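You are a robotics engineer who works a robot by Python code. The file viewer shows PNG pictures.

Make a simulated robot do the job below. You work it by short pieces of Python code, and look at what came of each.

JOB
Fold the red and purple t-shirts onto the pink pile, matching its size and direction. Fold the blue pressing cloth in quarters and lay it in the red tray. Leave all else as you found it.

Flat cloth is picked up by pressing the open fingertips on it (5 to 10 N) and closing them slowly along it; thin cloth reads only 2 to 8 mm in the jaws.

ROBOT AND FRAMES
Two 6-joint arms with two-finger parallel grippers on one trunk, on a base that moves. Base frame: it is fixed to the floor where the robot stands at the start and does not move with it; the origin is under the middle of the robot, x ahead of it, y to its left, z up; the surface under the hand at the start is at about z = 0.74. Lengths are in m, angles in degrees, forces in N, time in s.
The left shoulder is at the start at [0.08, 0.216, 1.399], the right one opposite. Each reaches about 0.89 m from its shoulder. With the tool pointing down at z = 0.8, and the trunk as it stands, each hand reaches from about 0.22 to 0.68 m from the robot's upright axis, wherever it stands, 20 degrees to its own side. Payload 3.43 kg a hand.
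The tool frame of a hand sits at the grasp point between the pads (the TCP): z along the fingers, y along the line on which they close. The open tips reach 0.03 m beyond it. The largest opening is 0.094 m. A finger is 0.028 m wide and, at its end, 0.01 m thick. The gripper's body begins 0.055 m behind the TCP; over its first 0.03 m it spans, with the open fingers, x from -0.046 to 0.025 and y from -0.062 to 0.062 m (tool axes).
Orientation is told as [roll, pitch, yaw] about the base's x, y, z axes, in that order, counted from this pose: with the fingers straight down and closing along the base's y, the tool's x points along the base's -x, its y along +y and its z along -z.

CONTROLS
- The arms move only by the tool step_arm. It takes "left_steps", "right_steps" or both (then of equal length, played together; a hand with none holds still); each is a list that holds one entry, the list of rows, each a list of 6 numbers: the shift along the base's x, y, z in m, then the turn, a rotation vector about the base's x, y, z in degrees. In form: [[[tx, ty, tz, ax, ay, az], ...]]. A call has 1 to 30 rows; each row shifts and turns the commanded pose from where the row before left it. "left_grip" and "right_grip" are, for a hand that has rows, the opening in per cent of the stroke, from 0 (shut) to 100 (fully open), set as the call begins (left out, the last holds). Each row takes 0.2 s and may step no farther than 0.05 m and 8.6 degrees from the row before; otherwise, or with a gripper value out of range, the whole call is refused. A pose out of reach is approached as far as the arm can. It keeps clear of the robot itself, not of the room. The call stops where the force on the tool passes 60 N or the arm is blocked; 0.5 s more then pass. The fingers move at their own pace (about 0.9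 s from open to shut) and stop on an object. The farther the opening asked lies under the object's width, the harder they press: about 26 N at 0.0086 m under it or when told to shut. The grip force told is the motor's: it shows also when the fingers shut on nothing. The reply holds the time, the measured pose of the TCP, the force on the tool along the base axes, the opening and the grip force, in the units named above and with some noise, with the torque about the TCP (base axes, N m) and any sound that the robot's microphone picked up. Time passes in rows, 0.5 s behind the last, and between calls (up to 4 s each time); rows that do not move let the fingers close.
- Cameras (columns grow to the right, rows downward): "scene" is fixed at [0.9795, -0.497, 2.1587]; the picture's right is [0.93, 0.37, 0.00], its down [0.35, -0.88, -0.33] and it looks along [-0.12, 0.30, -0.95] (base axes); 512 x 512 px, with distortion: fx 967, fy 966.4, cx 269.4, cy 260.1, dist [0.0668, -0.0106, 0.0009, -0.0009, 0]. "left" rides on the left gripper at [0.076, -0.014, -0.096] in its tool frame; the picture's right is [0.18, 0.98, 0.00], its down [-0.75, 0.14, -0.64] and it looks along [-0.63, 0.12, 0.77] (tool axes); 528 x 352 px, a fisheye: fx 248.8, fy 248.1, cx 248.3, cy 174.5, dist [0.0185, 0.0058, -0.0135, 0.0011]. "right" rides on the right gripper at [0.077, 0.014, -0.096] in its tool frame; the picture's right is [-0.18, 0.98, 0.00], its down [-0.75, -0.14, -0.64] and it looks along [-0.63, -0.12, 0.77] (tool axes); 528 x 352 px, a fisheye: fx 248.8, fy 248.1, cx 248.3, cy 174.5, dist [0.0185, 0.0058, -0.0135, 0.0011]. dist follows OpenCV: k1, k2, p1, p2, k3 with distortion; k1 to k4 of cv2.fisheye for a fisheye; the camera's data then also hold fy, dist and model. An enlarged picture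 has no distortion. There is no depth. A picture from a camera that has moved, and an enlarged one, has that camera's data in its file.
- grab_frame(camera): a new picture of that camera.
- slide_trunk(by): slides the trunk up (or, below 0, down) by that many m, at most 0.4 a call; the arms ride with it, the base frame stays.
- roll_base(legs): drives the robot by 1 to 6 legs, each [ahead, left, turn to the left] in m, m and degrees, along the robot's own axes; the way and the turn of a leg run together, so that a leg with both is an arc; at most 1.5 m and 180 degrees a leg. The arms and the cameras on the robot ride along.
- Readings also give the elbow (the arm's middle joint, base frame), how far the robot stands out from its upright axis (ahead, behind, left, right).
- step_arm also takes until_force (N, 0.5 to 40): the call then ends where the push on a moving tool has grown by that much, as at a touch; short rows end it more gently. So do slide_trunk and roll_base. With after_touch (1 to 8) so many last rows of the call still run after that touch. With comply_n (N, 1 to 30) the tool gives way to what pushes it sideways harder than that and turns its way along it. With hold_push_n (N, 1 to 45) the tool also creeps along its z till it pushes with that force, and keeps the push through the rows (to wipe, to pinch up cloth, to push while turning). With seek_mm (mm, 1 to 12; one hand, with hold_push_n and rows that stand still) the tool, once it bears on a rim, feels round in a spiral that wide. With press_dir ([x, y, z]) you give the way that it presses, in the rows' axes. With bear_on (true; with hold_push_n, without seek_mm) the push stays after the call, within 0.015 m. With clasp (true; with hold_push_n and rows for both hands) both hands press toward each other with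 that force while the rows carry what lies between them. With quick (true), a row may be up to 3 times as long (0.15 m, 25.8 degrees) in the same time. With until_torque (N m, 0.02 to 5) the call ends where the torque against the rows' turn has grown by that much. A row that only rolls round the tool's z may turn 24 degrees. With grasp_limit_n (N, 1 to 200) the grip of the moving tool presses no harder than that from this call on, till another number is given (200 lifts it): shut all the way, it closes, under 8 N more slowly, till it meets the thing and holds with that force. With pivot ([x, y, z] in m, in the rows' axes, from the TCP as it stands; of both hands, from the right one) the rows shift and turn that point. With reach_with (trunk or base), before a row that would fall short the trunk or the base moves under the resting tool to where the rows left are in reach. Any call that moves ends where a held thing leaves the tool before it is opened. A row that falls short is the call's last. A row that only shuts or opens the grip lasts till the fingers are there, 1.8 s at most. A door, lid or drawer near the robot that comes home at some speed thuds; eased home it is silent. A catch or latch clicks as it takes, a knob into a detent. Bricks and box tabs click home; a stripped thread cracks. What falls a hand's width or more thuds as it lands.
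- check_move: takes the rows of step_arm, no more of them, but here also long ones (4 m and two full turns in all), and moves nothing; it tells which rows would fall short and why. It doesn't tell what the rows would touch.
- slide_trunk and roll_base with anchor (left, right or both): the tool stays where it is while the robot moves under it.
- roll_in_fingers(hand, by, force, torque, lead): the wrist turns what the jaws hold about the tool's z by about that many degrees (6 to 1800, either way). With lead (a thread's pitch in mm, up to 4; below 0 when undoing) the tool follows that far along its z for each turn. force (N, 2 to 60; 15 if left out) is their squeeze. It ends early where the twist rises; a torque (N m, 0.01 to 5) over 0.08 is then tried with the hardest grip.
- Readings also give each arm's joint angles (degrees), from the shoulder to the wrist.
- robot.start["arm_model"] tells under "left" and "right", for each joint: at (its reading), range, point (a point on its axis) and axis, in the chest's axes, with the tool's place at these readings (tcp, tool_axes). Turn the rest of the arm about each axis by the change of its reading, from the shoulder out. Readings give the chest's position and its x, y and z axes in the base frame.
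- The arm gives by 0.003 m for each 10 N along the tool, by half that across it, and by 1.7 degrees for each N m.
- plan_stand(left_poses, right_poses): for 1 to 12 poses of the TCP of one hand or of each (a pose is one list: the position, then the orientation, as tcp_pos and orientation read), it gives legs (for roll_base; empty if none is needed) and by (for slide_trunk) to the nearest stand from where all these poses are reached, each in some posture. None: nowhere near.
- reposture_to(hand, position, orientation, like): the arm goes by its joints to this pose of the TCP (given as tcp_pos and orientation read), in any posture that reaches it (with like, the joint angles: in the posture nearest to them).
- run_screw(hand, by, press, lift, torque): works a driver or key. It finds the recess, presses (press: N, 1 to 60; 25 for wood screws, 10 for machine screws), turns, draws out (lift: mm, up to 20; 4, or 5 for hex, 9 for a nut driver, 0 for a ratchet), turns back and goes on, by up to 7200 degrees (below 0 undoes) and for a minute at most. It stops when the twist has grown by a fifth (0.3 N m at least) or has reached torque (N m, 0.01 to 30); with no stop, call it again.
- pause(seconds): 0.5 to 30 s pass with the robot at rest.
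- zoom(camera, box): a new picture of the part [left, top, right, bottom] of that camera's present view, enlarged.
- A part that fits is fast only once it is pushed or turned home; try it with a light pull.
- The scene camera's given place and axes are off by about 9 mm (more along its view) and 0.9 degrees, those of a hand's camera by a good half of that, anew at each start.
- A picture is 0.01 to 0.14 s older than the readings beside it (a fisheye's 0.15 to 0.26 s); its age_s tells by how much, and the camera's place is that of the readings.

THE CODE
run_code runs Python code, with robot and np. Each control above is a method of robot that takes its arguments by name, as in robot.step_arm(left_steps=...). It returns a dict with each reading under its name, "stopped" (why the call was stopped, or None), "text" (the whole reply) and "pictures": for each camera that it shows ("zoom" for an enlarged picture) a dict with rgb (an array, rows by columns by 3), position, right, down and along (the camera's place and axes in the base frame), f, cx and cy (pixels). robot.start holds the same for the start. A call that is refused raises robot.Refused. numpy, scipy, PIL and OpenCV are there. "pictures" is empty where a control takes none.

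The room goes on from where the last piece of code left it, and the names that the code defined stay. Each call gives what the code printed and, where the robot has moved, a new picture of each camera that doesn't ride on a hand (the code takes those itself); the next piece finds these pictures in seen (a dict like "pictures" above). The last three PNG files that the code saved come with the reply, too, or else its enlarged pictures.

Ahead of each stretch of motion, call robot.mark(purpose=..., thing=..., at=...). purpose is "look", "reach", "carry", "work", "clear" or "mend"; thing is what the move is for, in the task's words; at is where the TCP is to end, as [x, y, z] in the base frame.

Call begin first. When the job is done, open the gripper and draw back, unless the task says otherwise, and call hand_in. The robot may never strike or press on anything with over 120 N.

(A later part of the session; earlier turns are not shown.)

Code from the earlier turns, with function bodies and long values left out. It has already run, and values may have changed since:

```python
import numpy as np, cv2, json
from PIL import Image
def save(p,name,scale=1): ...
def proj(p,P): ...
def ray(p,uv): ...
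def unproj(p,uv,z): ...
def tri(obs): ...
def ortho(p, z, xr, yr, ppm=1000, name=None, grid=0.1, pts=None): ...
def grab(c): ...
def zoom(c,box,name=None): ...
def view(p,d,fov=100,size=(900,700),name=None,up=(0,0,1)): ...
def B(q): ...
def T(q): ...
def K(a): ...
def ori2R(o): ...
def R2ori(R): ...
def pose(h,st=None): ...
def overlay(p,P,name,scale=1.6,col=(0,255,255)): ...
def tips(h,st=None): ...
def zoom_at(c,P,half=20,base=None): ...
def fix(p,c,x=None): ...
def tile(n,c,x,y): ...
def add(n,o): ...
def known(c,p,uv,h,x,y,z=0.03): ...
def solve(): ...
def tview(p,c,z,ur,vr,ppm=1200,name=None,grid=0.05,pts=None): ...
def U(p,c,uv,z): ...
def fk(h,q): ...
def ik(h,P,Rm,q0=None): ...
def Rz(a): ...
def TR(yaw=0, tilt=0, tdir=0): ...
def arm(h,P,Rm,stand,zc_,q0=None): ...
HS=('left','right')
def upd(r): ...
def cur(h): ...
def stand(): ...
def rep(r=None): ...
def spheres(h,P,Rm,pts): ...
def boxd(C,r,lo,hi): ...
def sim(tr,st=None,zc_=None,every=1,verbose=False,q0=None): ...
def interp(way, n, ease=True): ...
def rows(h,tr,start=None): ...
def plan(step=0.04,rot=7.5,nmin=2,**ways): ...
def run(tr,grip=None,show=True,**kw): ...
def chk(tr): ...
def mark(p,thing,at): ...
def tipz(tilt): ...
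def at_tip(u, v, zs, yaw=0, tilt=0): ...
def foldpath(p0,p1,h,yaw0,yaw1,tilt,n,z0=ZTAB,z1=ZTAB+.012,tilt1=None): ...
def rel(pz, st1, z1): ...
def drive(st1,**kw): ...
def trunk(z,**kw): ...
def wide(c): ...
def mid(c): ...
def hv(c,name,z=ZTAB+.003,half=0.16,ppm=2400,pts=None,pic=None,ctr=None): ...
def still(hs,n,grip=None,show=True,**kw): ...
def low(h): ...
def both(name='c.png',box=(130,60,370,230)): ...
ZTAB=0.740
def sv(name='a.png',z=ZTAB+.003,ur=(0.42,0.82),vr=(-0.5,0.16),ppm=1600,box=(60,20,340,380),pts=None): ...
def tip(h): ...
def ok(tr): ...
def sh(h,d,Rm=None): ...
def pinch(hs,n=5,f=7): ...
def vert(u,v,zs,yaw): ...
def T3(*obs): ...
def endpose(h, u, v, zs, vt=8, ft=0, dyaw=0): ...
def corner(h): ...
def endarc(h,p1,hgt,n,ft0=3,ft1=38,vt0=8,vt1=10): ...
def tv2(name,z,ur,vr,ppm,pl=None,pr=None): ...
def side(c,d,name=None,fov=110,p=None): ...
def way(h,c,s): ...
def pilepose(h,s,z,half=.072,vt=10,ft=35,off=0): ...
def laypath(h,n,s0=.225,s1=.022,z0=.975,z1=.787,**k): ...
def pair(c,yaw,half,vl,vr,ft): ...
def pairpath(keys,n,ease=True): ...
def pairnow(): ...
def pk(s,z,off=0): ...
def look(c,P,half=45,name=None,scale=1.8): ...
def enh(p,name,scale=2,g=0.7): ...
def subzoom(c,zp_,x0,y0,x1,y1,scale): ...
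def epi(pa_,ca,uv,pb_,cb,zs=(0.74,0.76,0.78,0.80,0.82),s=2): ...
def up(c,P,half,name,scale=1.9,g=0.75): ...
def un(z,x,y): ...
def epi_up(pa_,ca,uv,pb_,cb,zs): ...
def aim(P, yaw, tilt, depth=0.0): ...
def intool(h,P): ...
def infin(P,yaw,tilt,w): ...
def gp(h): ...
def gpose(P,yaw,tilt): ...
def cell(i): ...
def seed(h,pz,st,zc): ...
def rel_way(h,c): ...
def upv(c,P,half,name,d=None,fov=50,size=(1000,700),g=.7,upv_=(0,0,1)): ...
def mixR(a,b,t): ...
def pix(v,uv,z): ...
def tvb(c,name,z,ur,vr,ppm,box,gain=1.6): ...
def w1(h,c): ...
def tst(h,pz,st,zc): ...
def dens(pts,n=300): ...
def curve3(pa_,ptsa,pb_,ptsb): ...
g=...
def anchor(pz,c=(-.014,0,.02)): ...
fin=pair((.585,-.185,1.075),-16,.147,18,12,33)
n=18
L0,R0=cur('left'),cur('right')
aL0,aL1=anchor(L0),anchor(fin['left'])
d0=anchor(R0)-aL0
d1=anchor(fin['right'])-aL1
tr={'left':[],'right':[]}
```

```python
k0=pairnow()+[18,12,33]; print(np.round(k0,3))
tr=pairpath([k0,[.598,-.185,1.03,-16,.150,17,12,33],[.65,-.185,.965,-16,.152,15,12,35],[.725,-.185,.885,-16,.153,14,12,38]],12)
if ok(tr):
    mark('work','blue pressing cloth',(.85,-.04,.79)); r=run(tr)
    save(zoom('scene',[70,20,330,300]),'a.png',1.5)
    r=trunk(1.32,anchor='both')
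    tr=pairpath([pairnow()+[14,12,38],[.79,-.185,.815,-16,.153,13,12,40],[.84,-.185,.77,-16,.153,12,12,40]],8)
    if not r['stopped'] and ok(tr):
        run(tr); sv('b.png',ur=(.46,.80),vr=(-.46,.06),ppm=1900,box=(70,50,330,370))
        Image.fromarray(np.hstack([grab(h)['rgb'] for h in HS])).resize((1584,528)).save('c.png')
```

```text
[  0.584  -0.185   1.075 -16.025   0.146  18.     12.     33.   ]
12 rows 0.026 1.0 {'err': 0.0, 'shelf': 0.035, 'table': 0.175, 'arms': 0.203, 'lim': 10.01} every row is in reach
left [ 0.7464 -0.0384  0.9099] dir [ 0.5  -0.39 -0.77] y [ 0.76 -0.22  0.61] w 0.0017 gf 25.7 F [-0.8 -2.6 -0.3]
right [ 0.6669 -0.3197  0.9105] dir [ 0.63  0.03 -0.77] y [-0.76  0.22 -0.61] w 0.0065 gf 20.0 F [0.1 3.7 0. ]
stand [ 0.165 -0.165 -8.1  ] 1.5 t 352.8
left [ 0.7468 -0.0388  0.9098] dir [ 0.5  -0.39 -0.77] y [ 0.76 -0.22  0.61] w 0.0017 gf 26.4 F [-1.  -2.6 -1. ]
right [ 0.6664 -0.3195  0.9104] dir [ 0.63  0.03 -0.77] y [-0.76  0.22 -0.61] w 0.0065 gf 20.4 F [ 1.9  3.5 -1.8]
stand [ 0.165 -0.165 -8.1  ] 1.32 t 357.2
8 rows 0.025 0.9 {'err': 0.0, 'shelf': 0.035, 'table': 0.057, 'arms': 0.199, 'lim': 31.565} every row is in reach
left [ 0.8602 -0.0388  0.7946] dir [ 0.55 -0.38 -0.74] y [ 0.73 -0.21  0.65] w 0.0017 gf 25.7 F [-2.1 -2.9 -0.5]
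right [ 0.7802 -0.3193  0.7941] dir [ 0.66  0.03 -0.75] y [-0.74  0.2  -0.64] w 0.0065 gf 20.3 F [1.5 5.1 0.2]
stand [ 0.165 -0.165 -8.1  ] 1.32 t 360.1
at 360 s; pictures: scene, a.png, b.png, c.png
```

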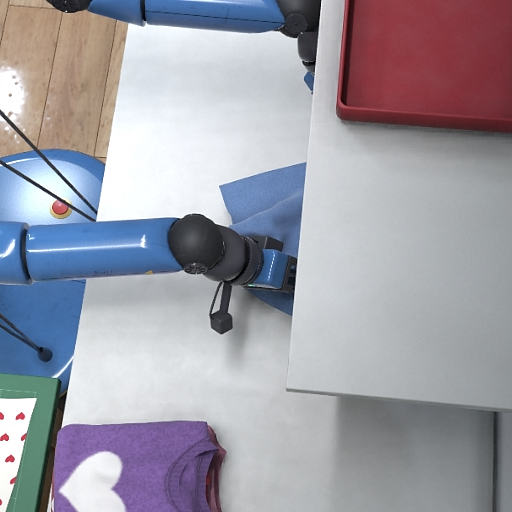

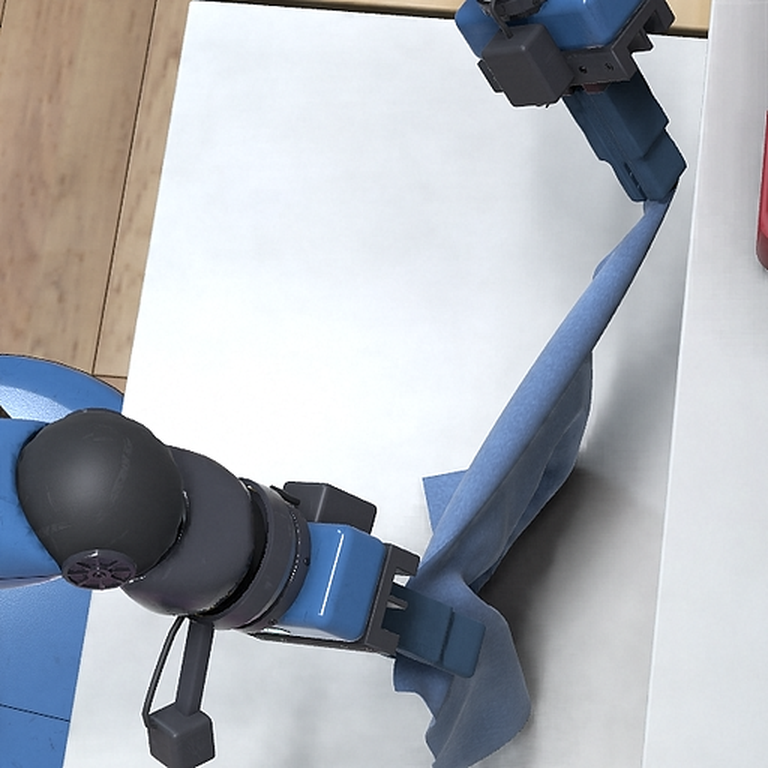

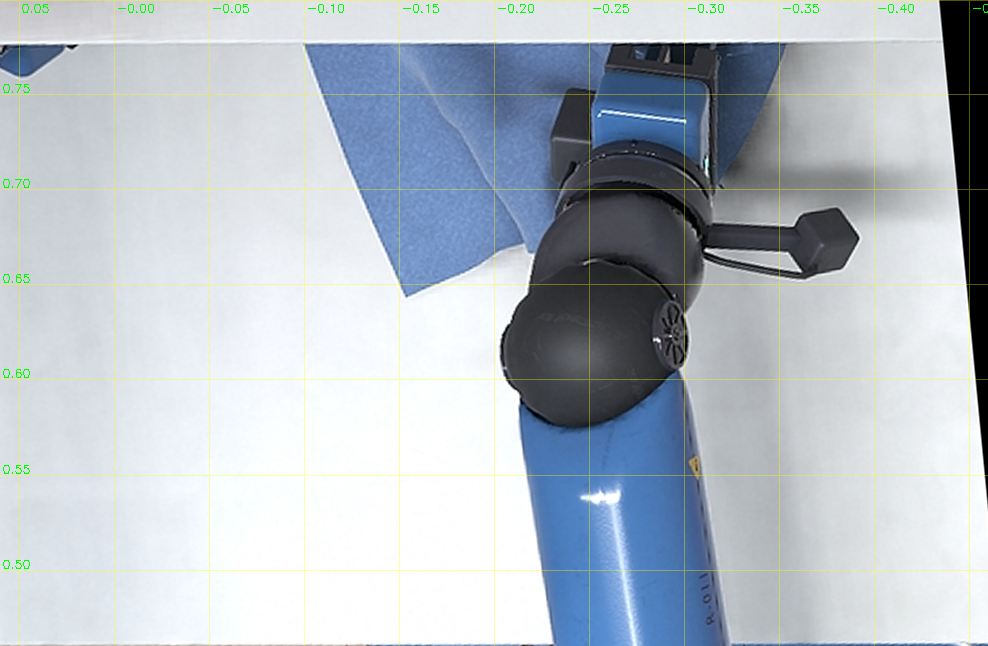

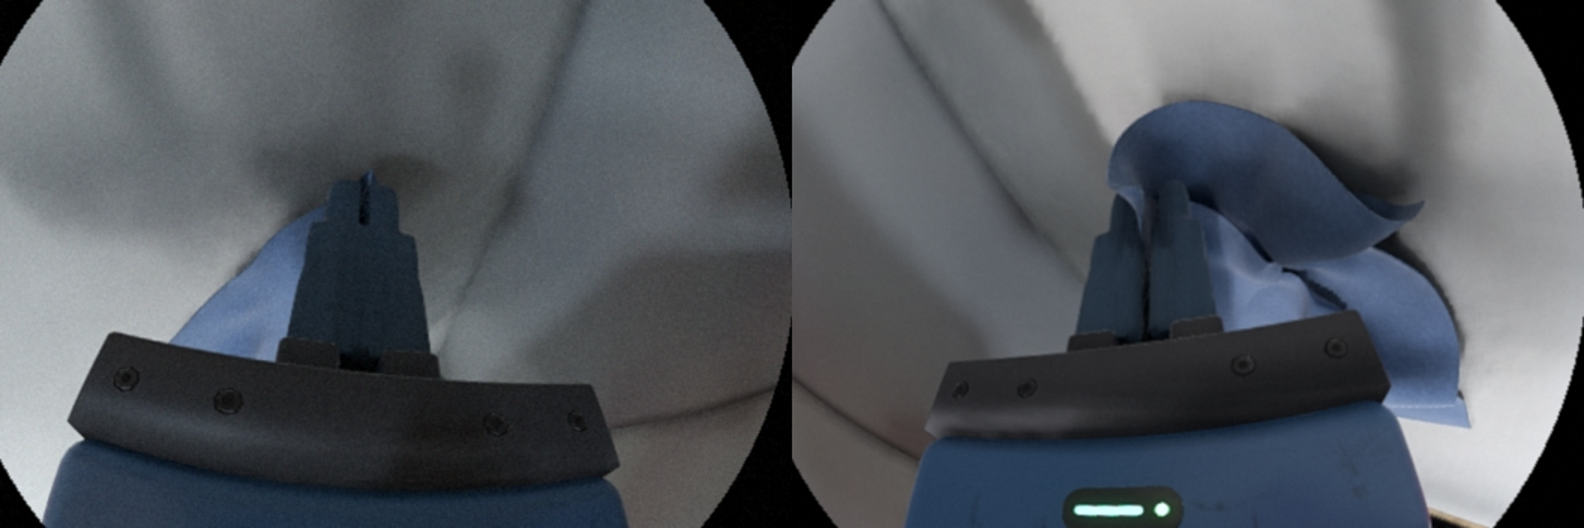

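```python
cl,cr=corner('left'),corner('right'); print(cl,cr)
f=Rz(-16)@np.array([1.,0,0])
hL=endpose('left',.67,-.11,.825,15,15); hR=endpose('right',.67,-.37,.835,15,15)
cL,cR=cur('left'),cur('right')
tr=plan(step=.03,left=[sh('left',f*.012+np.array([0,.004,0])),sh('left',f*.035+np.array([0,.012,.004])),sh('left',f*.035+np.array([0,.014,.035])),(np.array([.79,-.06,.85]),mixR(cL[1],hL[1],.3)),hL],
        right=[sh('right',f*.0+np.array([-.004,0,.008])),sh('right',np.array([-.012,-.002,.025])),sh('right',np.array([-.025,-.01,.055])),(np.array([.71,-.35,.865]),mixR(cR[1],hR[1],.4)),hR])
if ok(tr):
    mark('clear','blue pressing cloth',hL[0]); still(HS,2,grip=36,show=False); run(tr)
    sv('a.png',ur=(.55,.80),vr=(-.42,-.04),ppm=2400,box=(150,100,330,340))
    tv2('b.png',ZTAB+.002,(0.58,.96),(-0.42,0.02),1500)
    Image.fromarray(np.vstack([side('left',(.4,-1,-.9))['rgb'],side('right',(.4,1,-.9))['rgb']])).save('c.png')
```

```text
[ 0.88213343 -0.0380515   0.77007466] [ 0.79823921 -0.33168477  0.76952412]
17 rows 0.03 3.5 {'err': 0.0, 'shelf': -0.003, 'table': 0.056, 'arms': 0.168, 'lim': 16.294} every row is in reach
at 360 s; pictures: scene
```

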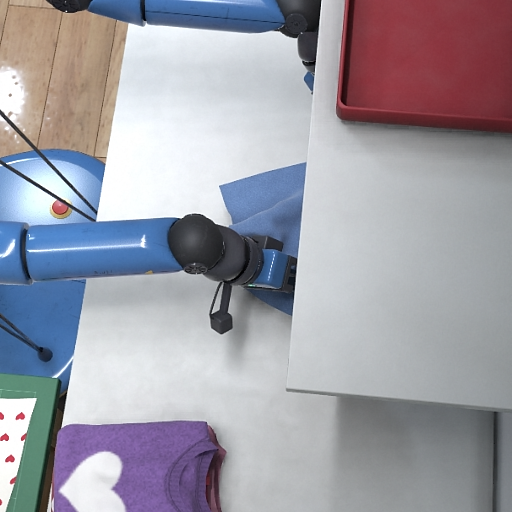

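```python
tr=plan(step=.03,left=[sh('left',f*.012+np.array([0,.004,0])),sh('left',f*.032+np.array([0,.012,.003])),endpose('left',.91,-.03,.795,12,46,-16),endpose('left',.80,-.04,.80,13,42,-10),hL],
        right=[sh('right',f*.0+np.array([-.004,0,.008])),sh('right',np.array([-.012,-.002,.025])),sh('right',np.array([-.025,-.01,.055])),(np.array([.71,-.35,.865]),mixR(cR[1],hR[1],.4)),hR])
if ok(tr):
    mark('clear','blue pressing cloth',hL[0]); still(HS,2,grip=36,show=False); run(tr)
    sv('a.png',ur=(.55,.80),vr=(-.42,-.04),ppm=2400,box=(150,100,330,340))
    tv2('b.png',ZTAB+.002,(0.58,.96),(-0.42,0.02),1500)
    Image.fromarray(np.vstack([side('left',(.4,-1,-.9))['rgb'],side('right',(.4,1,-.9))['rgb']])).save('c.png')
```

```text
17 rows 0.029 5.4 {'err': 0.0, 'shelf': 0.034, 'table': 0.056, 'arms': 0.168, 'lim': 16.294} every row is in reach
left [ 0.6609 -0.1149  0.8564] dir [ 0.25 -0.26 -0.93] y [ 0.97 -0.    0.26] w 0.0336 gf 0.1 F [ 0.3  0.7 -0.5]
right [ 0.6615 -0.3641  0.8663] dir [ 0.26  0.26 -0.93] y [-0.96  0.01 -0.27] w 0.0336 gf 0.1 F [1.3 0.  0.1]
stand [ 0.165 -0.165 -8.1  ] 1.32 t 365.2
at 365 s; pictures: scene, a.png, b.png, c.png
```

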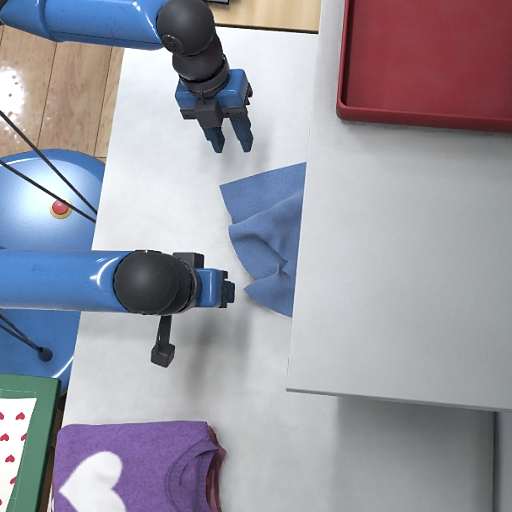

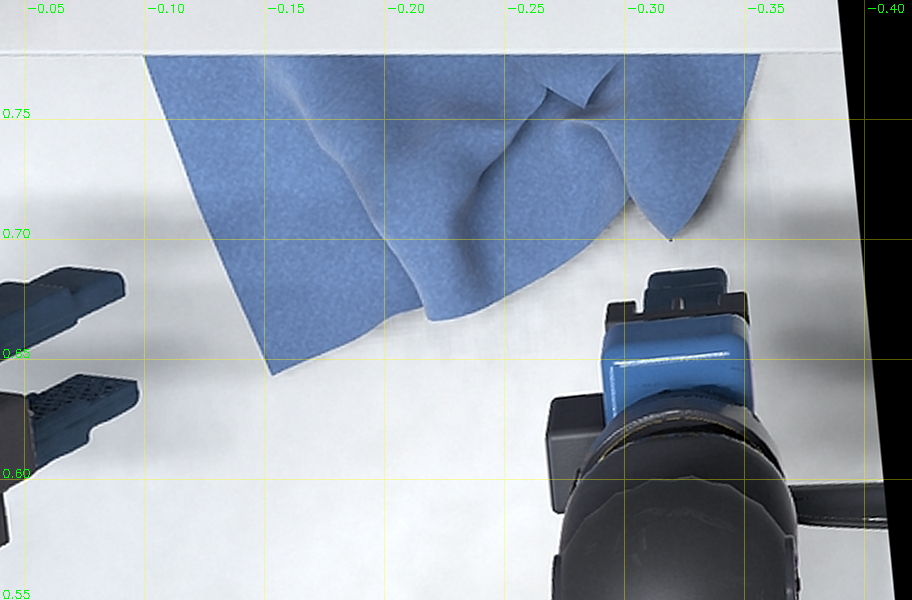

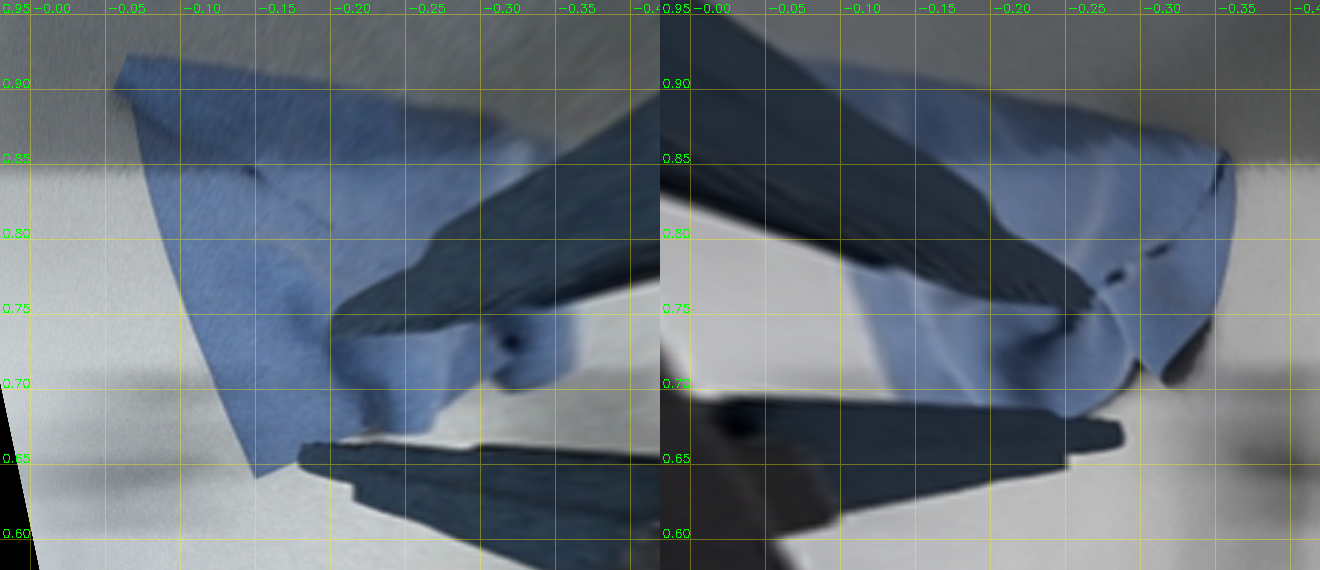

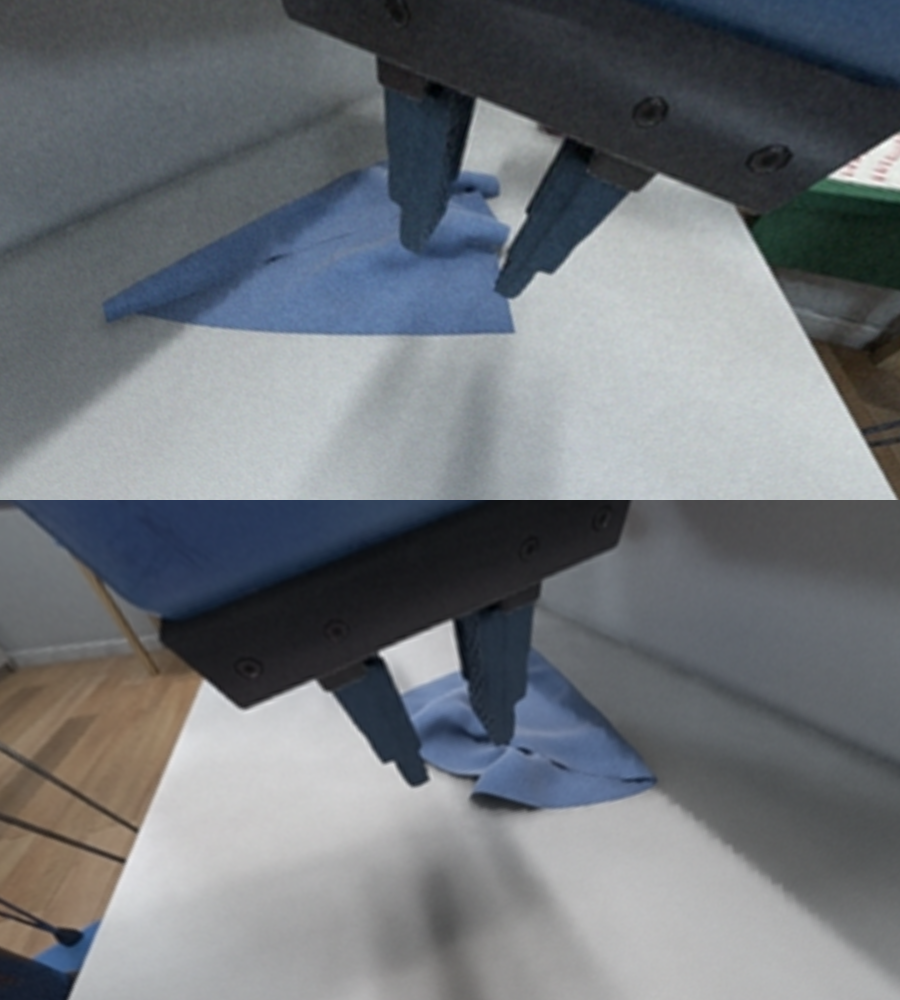

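```python
vrD=upv('right',(.725,-.32,.75),45,'a.png',fov=32,size=(1000,750),g=.8)
zsD=zoom('scene',[225,250,300,325]); enh(zsD,'b.png',1.8,.8)
vlD=upv('left',(.71,-.30,.75),30,'c.png',fov=18,size=(900,600),g=.8)
print(T(vrD['position']),T(vlD['position']))
```

```text
[ 0.62511134 -0.46901198  0.9330416 ] [ 0.63382328 -0.01881987  0.91721459]
at 365 s; pictures: a.png, b.png, c.png
```

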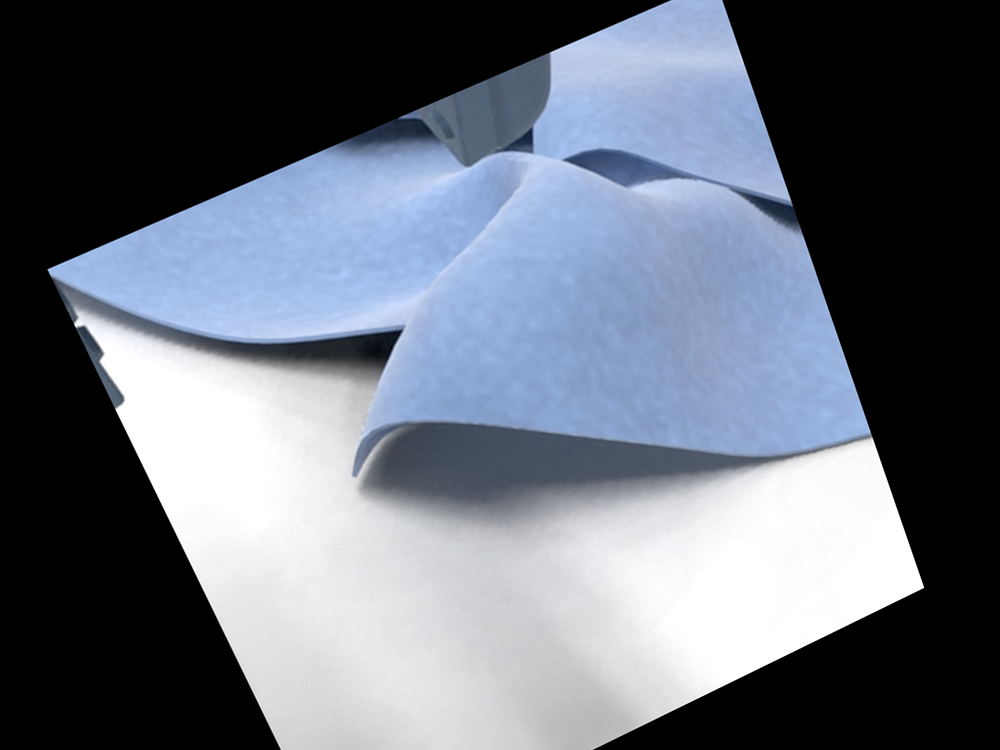

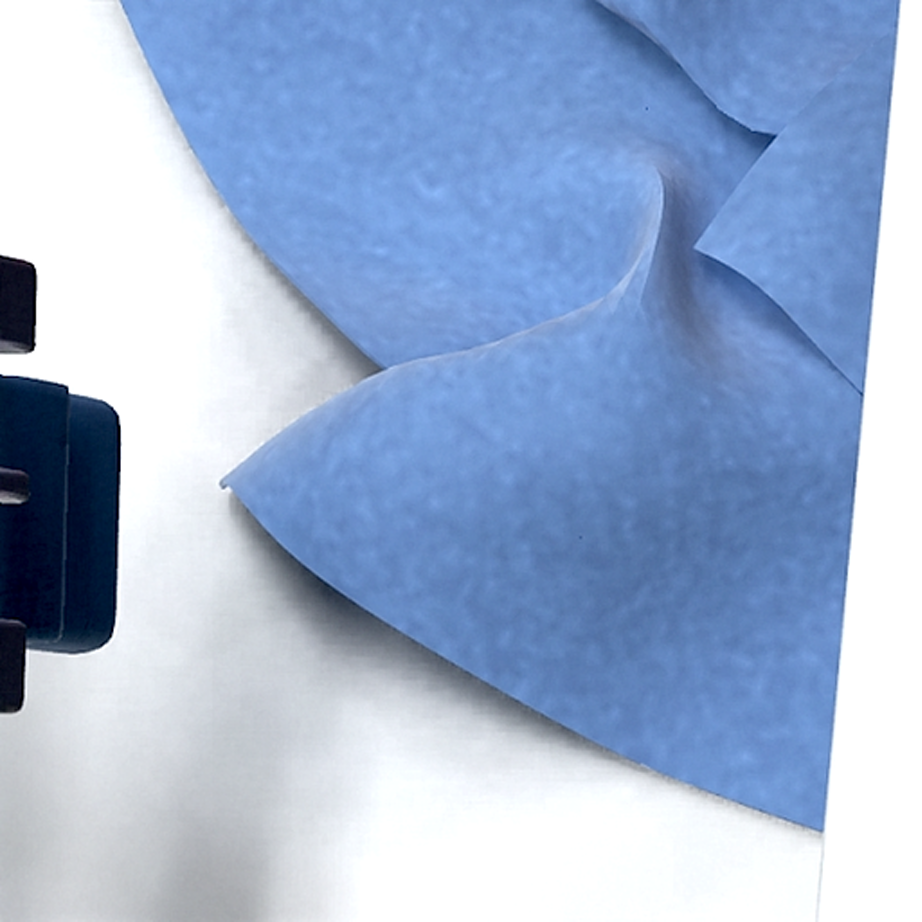

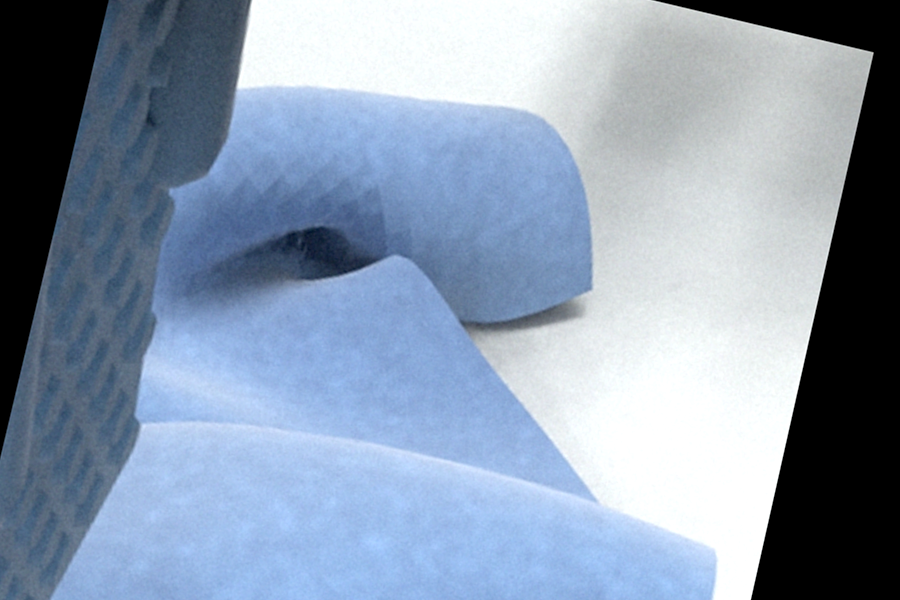

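```python
fD=fix(zsD,'scene')
X,e=tri([(vrD,(355,477)),(fD,(222/1.8,486/1.8)),(vlD,(592,290))]); print('tip',T(X).round(4),np.round(e,4))
X,e=tri([(vrD,(385,424)),(vlD,(535,112))]); print('crest',T(X).round(4),np.round(e,4))
print('foot',T(unproj(vlD,(480,323),.741)).round(4))
for X,e in curve3(vrD,[(400,422),(480,428),(600,440),(760,455)],fD,np.array([(222,486),(270,535),(340,592),(500,692),(650,768),(822,832)])/1.8): print('CD',X.round(3),round(e,4))
for X,e in curve3(vrD,[(150,320),(260,341),(340,337),(400,328)],fD,np.array([(120,0),(180,130),(245,235),(320,310),(385,370)])/1.8): print('pleat',X.round(3),round(e,4))
zb2=zoom('scene',[205,165,255,215]); enh(zb2,'a.png',1.2,.8)
tvb('left','b.png',ZTAB+.001,(.61,.73),(-.22,-.10),5000,(200,80,320,190),1.2)
```

```text
tip [ 0.699  -0.3199  0.7426] [0.001  0.001  0.0019]
crest [ 0.7039 -0.3272  0.7612] [0.0028 0.0028]
foot [ 0.7091 -0.3106  0.741 ]
CD [ 0.704 -0.327  0.759] 0.0
CD [ 0.713 -0.334  0.758] 0.0001
CD [ 0.727 -0.341  0.754] 0.0001
CD [ 0.751 -0.349  0.743] 0.0001
pleat [ 0.69  -0.274  0.744] 0.0001
pleat [ 0.701 -0.29   0.745] 0.0001
pleat [ 0.71  -0.298  0.748] 0.0001
pleat [ 0.717 -0.304  0.751] 0.0001
at 365 s; pictures: a.png, b.png
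```

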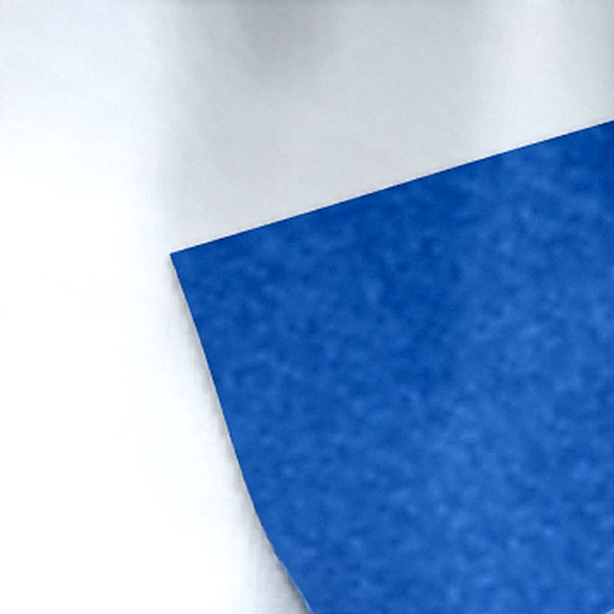

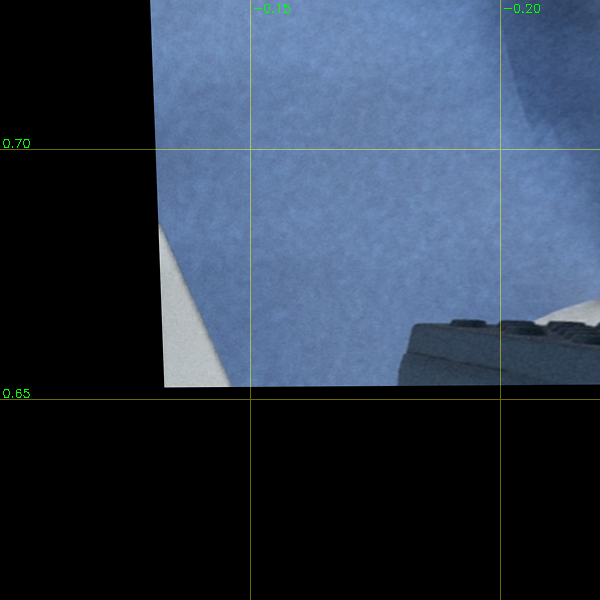

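```python
gL=endpose('left',.657,-.154,ZTAB+.006,10,2,24); gR=endpose('right',.702,-.331,ZTAB+.008,8,0,-47)
tr=plan(step=.025,left=[endpose('left',.657,-.15,ZTAB+.03,11,4,22),gL],right=[endpose('right',.70,-.333,ZTAB+.042,9,2,-45),gR])
sim(tr,every=2,verbose=True)
if ok(tr):
    mark('reach','blue pressing cloth',gL[0]); run(tr,grip=34,show=False); both('a.png',box=(140,60,360,230))
    pinch(HS,5); both('b.png',box=(140,60,360,230))
```

```text
0 l q[ -9   1 111  10 -94 -70] e0.000 sh0.107 tb0.149 r q[ -5   9 104  15 -98 -87] e0.000 sh0.096 tb0.160 arms 0.156
2 l q[-12   2 108   8 -94 -62] e0.000 sh0.113 tb0.141 r q[ -8  12 100  12 -97 -74] e0.000 sh0.088 tb0.159 arms 0.127
4 l q[-14   4 104   7 -93 -53] e0.000 sh0.110 tb0.128 r q[-11  14  94   9 -96 -59] e0.000 sh0.078 tb0.148 arms 0.103
6 l q[-16   5  99   6 -92 -45] e0.000 sh0.106 tb0.111 r q[-13  17  87   6 -94 -44] e0.000 sh0.061 tb0.130 arms 0.075
8 l q[-16   6  94   6 -91 -42] e0.000 sh0.105 tb0.093 r q[-13  19  79   5 -91 -38] e0.000 sh0.057 tb0.104 arms 0.063
9 l q[-16   7  92   6 -90 -41] e0.000 sh0.106 tb0.086 r q[-14  20  75   5 -89 -37] e0.000 sh0.060 tb0.090 arms 0.061
10 rows 0.017 7.1 {'err': 0.0, 'shelf': 0.057, 'table': 0.086, 'arms': 0.061, 'lim': 17.001} every row is in reach
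low [np.float64(0.7401), np.float64(0.74)] [6.8, 9.2]
left [ 0.6599 -0.1623  0.7729] dir [ 0.11 -0.16 -0.98] y [0.91 0.4  0.04] w 0.0021 gf 26.4 F [ 1.3 -0.9  8.7]
right [ 0.7077 -0.325   0.7717] dir [ 0.1   0.1  -0.99] y [-0.68  0.73 -0.  ] w 0.0023 gf 25.9 F [0.9 0.8 5.2]
stand [ 0.163 -0.165 -8.1  ] 1.32 t 370.7
at 371 s; pictures: scene, a.png, b.png
```

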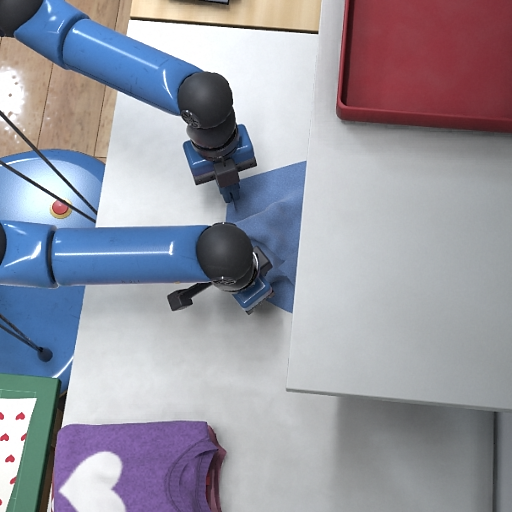

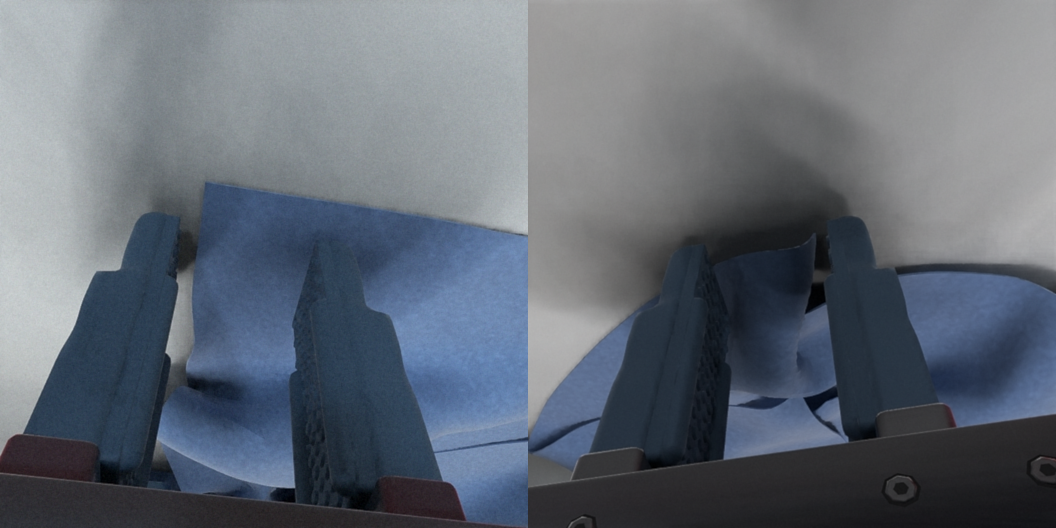

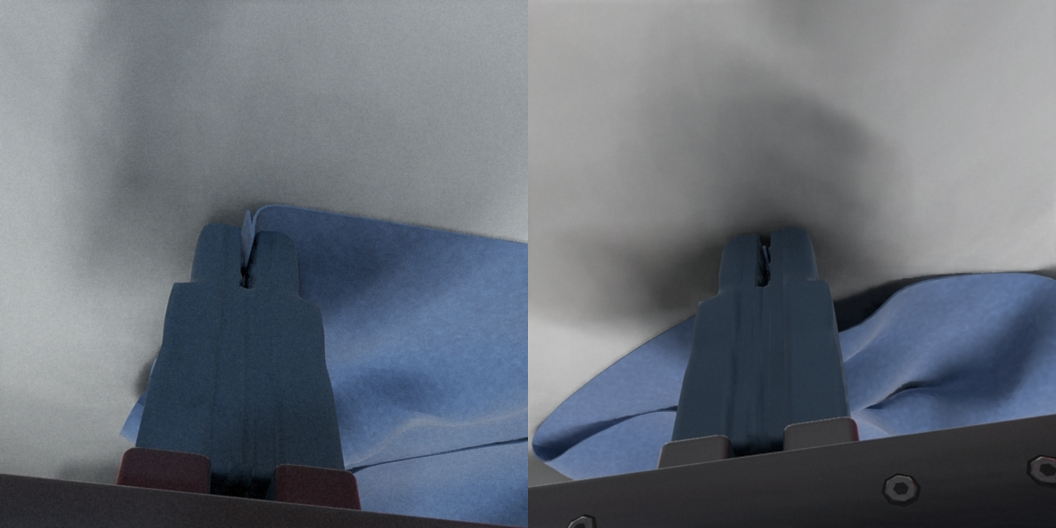

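```python
VB=-.21
tr=plan(step=.028,left=[endpose('left',.65,-.135,.78,10,5,16),endpose('left',.635,-.085,.87,11,16,5),endpose('left',.63,VB+.143,.965,12,27,0)],
        right=[endpose('right',.685,-.335,.78,9,4,-32),endpose('right',.645,-.348,.87,11,16,-10),endpose('right',.63,VB-.143,.965,12,27,0)])
if ok(tr):
    mark('work','blue pressing cloth',(.62,VB+.14,1.10)); r=run(tr)
    if not r['stopped']: trunk(1.43)
    save(zoom('scene',[70,20,330,320]),'a.png',1.7)
    Image.fromarray(np.hstack([grab(h)['rgb'] for h in HS])).resize((1584,528)).save('b.png')
```

```text
12 rows 0.027 6.5 {'err': 0.0, 'shelf': 0.067, 'table': 0.09, 'arms': 0.069, 'lim': 4.975} every row is in reach
left [ 0.6149 -0.0736  0.9902] dir [ 0.44 -0.2  -0.88] y [0.89 0.   0.45] w 0.0021 gf 26.1 F [-1.3 -0.  -3. ]
right [ 0.616  -0.3461  0.9911] dir [ 0.44  0.21 -0.88] y [-0.89  0.   -0.45] w 0.0023 gf 25.9 F [ 0.1 -0.6 -0.1]
stand [ 0.165 -0.165 -8.1  ] 1.32 t 373.6
left [ 0.6152 -0.0733  1.0995] dir [ 0.44 -0.2  -0.88] y [0.89 0.   0.45] w 0.0021 gf 26.4 F [ 0.3 -0.4 -1.4]
right [ 0.6164 -0.3458  1.1003] dir [ 0.44  0.21 -0.88] y [-0.89  0.   -0.45] w 0.0023 gf 25.8 F [-0.2  0.2  0.6]
stand [ 0.165 -0.165 -8.1  ] 1.429 t 375.8
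at 377 s; pictures: scene, a.png, b.png
```

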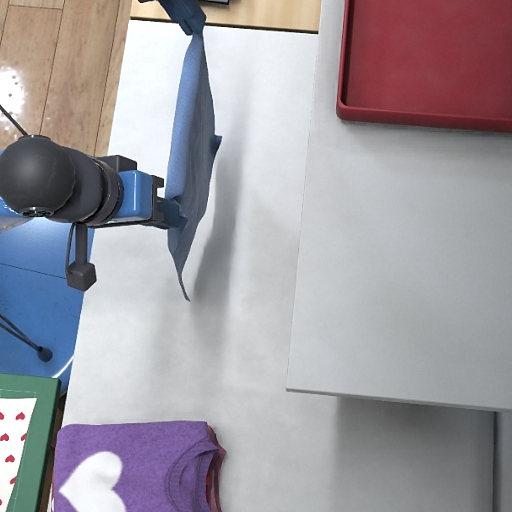

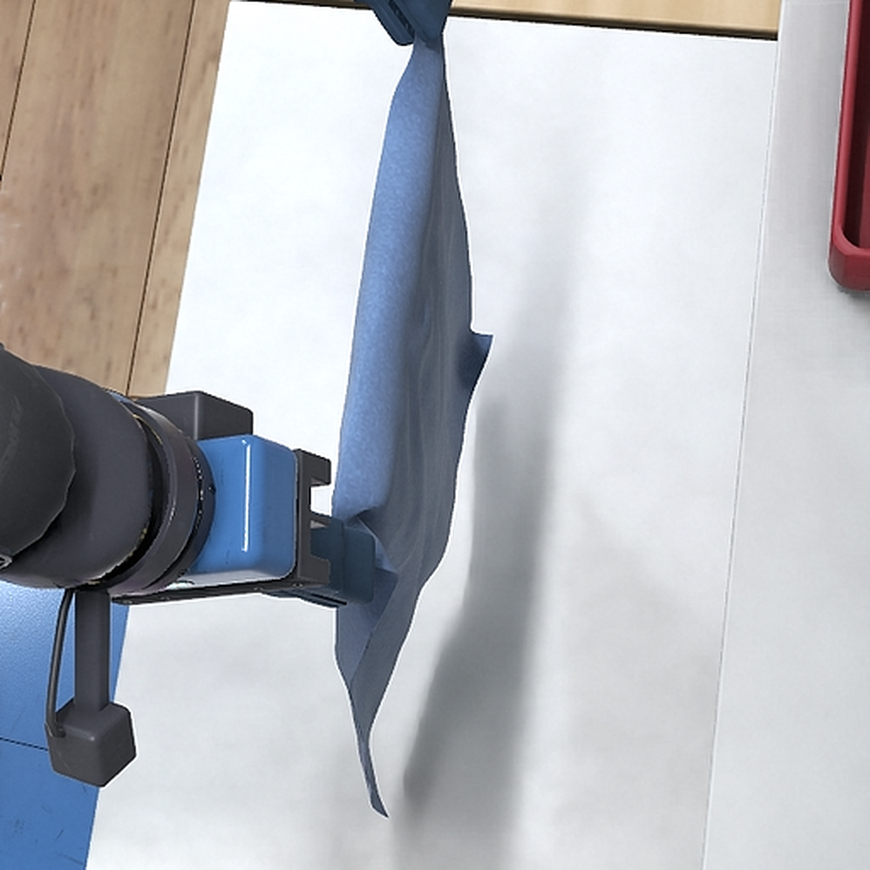

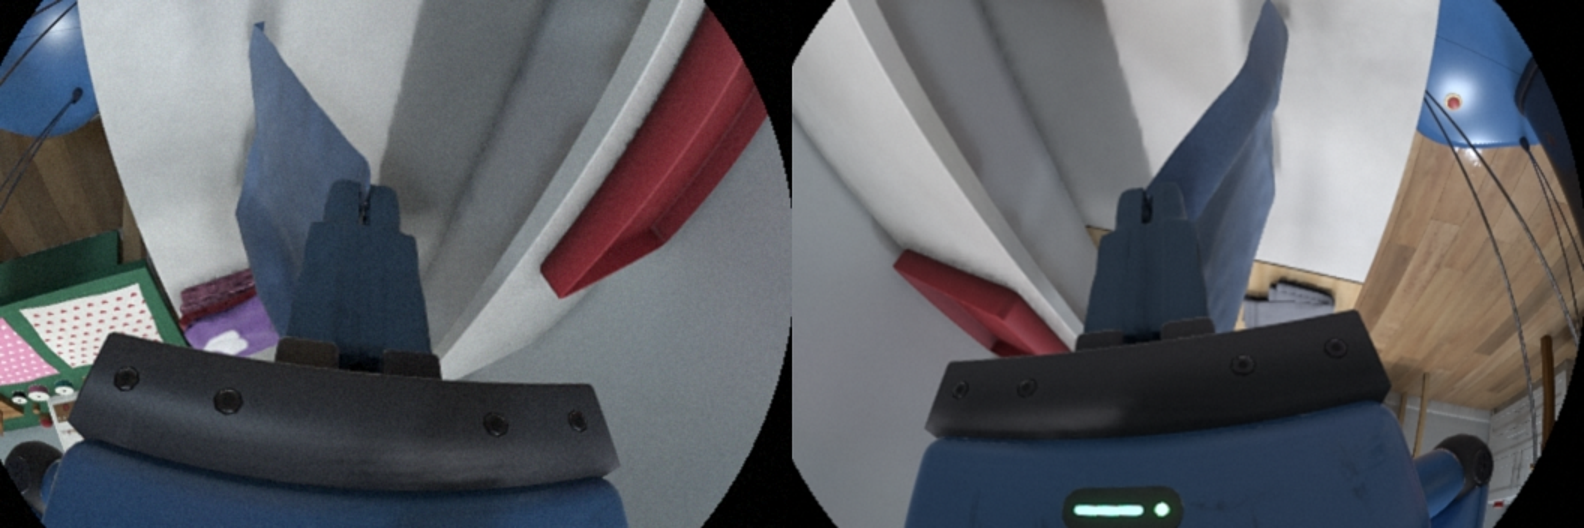

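```python
zs_=zoom('scene',[70,20,330,320]); pl=grab('left'); pr=grab('right')
print('A',T3((zs_,'scene',(492/1.7,336/1.7)),(pl,'left',(263/1.5,22/1.5))))
print('C',T3((zs_,'scene',(388/1.7,817/1.7)),(pl,'left',(237/1.5,215/1.5)),(pr,'right',((1270-792)/1.5,1/1.5))))
print(corner('left'),corner('right'))
both('a.png',box=(140,0,360,200))
```

```text
A (array([ 0.6437, -0.0913,  0.7928]), array([0.0024, 0.0024]))
C (array([ 0.6215, -0.356 ,  0.7883]), array([0.0044, 0.0117, 0.014 ]))
[ 0.62947815 -0.06617887  1.07075722] [ 0.63072808 -0.35280931  1.07152807]
at 377 s; pictures: a.png
```

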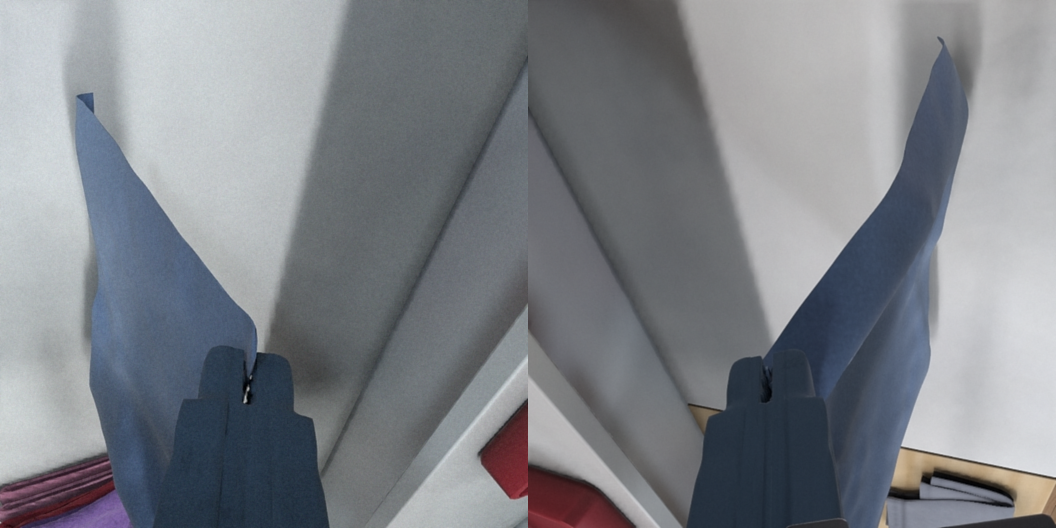

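```python
k0=pairnow()+[12,12,27]
tr=pairpath([k0,[.675,VB,1.05,0,.148,12,12,25],[.68,VB,1.022,0,.149,12,12,22],[.65,VB,.995,0,.149,12,12,19],[.59,VB,.95,0,.149,12,12,15],[.512,VB,.893,0,.149,12,12,10]],16)
if ok(tr):
    mark('work','blue pressing cloth',(.62,VB+.14,.785)); run(tr)
    sv('a.png',ur=(.46,.76),vr=(-.42,.0),ppm=2200,box=(70,50,330,370))
    tv2('b.png',ZTAB+.002,(0.46,.76),(-0.42,0.0),1500)
    Image.fromarray(np.vstack([side('left',(.4,-.8,-1))['rgb'],side('right',(.4,.8,-1))['rgb']])).save('c.png')
```

```text
16 rows 0.024 2.2 {'err': 0.0, 'shelf': 0.046, 'table': 0.225, 'arms': 0.183, 'lim': 6.125} every row is in reach
left [ 0.5073 -0.07    0.9258] dir [ 0.17 -0.22 -0.96] y [ 0.98 -0.    0.18] w 0.0021 gf 26.0 F [ 0.5 -6.7 -0.6]
right [ 0.5057 -0.3508  0.9249] dir [ 0.17  0.21 -0.96] y [-0.98 -0.   -0.18] w 0.0023 gf 26.0 F [2.  8.4 0.1]
stand [ 0.164 -0.165 -8.1  ] 1.429 t 381.1
at 381 s; pictures: scene, a.png, b.png, c.png
```

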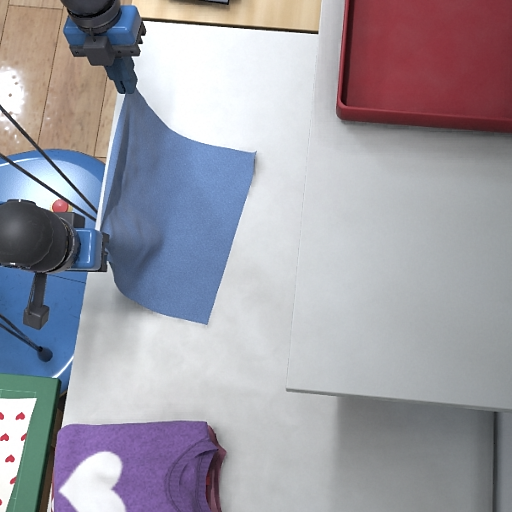

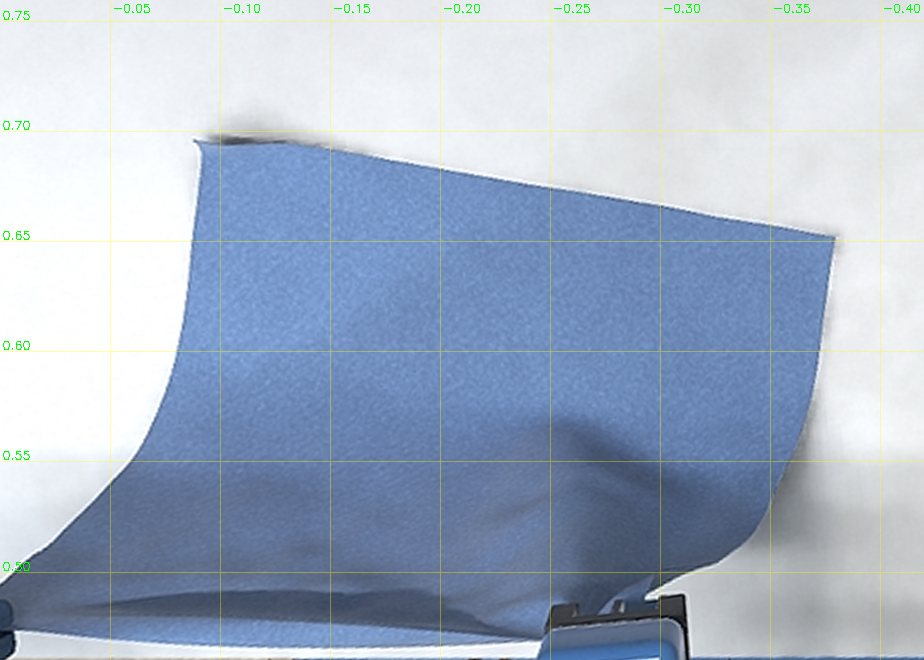

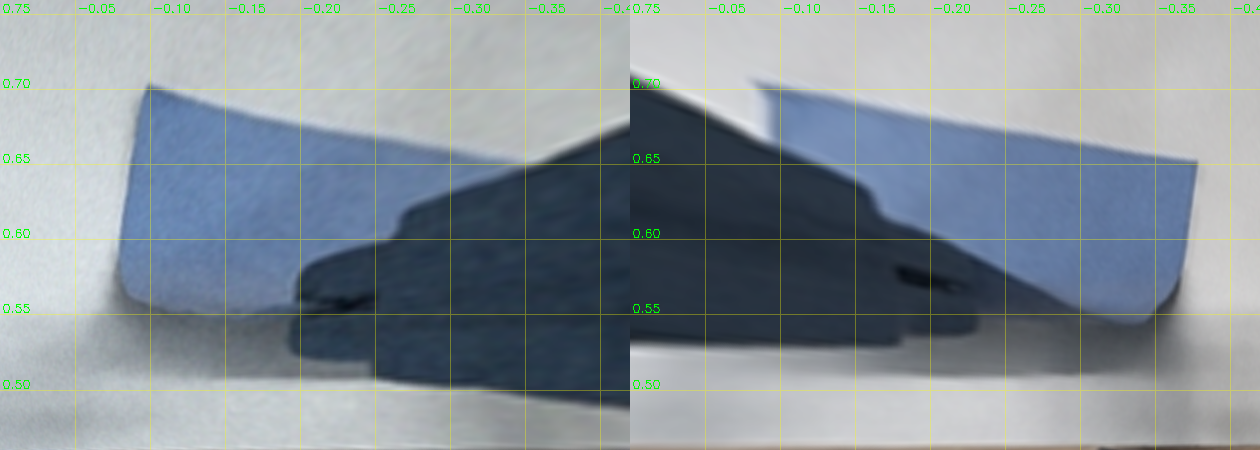

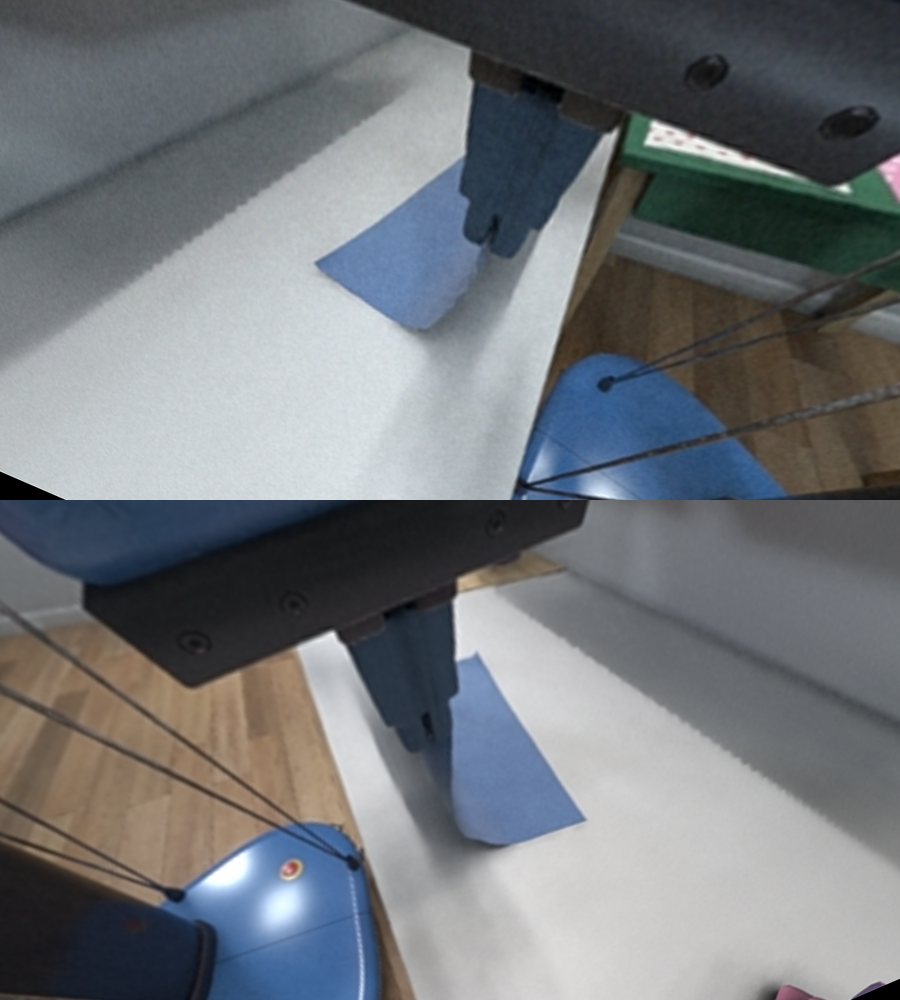

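```python
k0=pairnow()+[12,12,10]
tr=pairpath([k0,[.56,-.224,.876,-5,.146,12,12,9],[.61,-.233,.832,-8,.145,11,11,7],[.64,-.238,.787,-8.7,.145,10,10,6],[.651,-.2395,.755,-8.7,.145,10,10,6]],12)
if ok(tr):
    run(tr)
    sv('a.png',ur=(.46,.76),vr=(-.42,.0),ppm=2200,box=(70,50,330,370))
    tv2('b.png',ZTAB+.002,(0.48,.74),(-0.42,-0.04),1700)
    both('c.png',box=(60,40,460,260))
```

```text
12 rows 0.024 1.7 {'err': 0.0, 'shelf': 0.087, 'table': 0.091, 'arms': 0.174, 'lim': 18.995} every row is in reach
left [ 0.6679 -0.1024  0.7863] dir [ 0.08 -0.18 -0.98] y [ 0.98 -0.14  0.1 ] w 0.0021 gf 26.1 F [ 0.5 -2.4 -1.2]
right [ 0.6279 -0.3751  0.7863] dir [ 0.13  0.16 -0.98] y [-0.98  0.15 -0.1 ] w 0.0021 gf 26.5 F [1.9 3.  1. ]
stand [ 0.165 -0.165 -8.1  ] 1.429 t 384.0
at 384 s; pictures: scene, a.png, b.png, c.png
```

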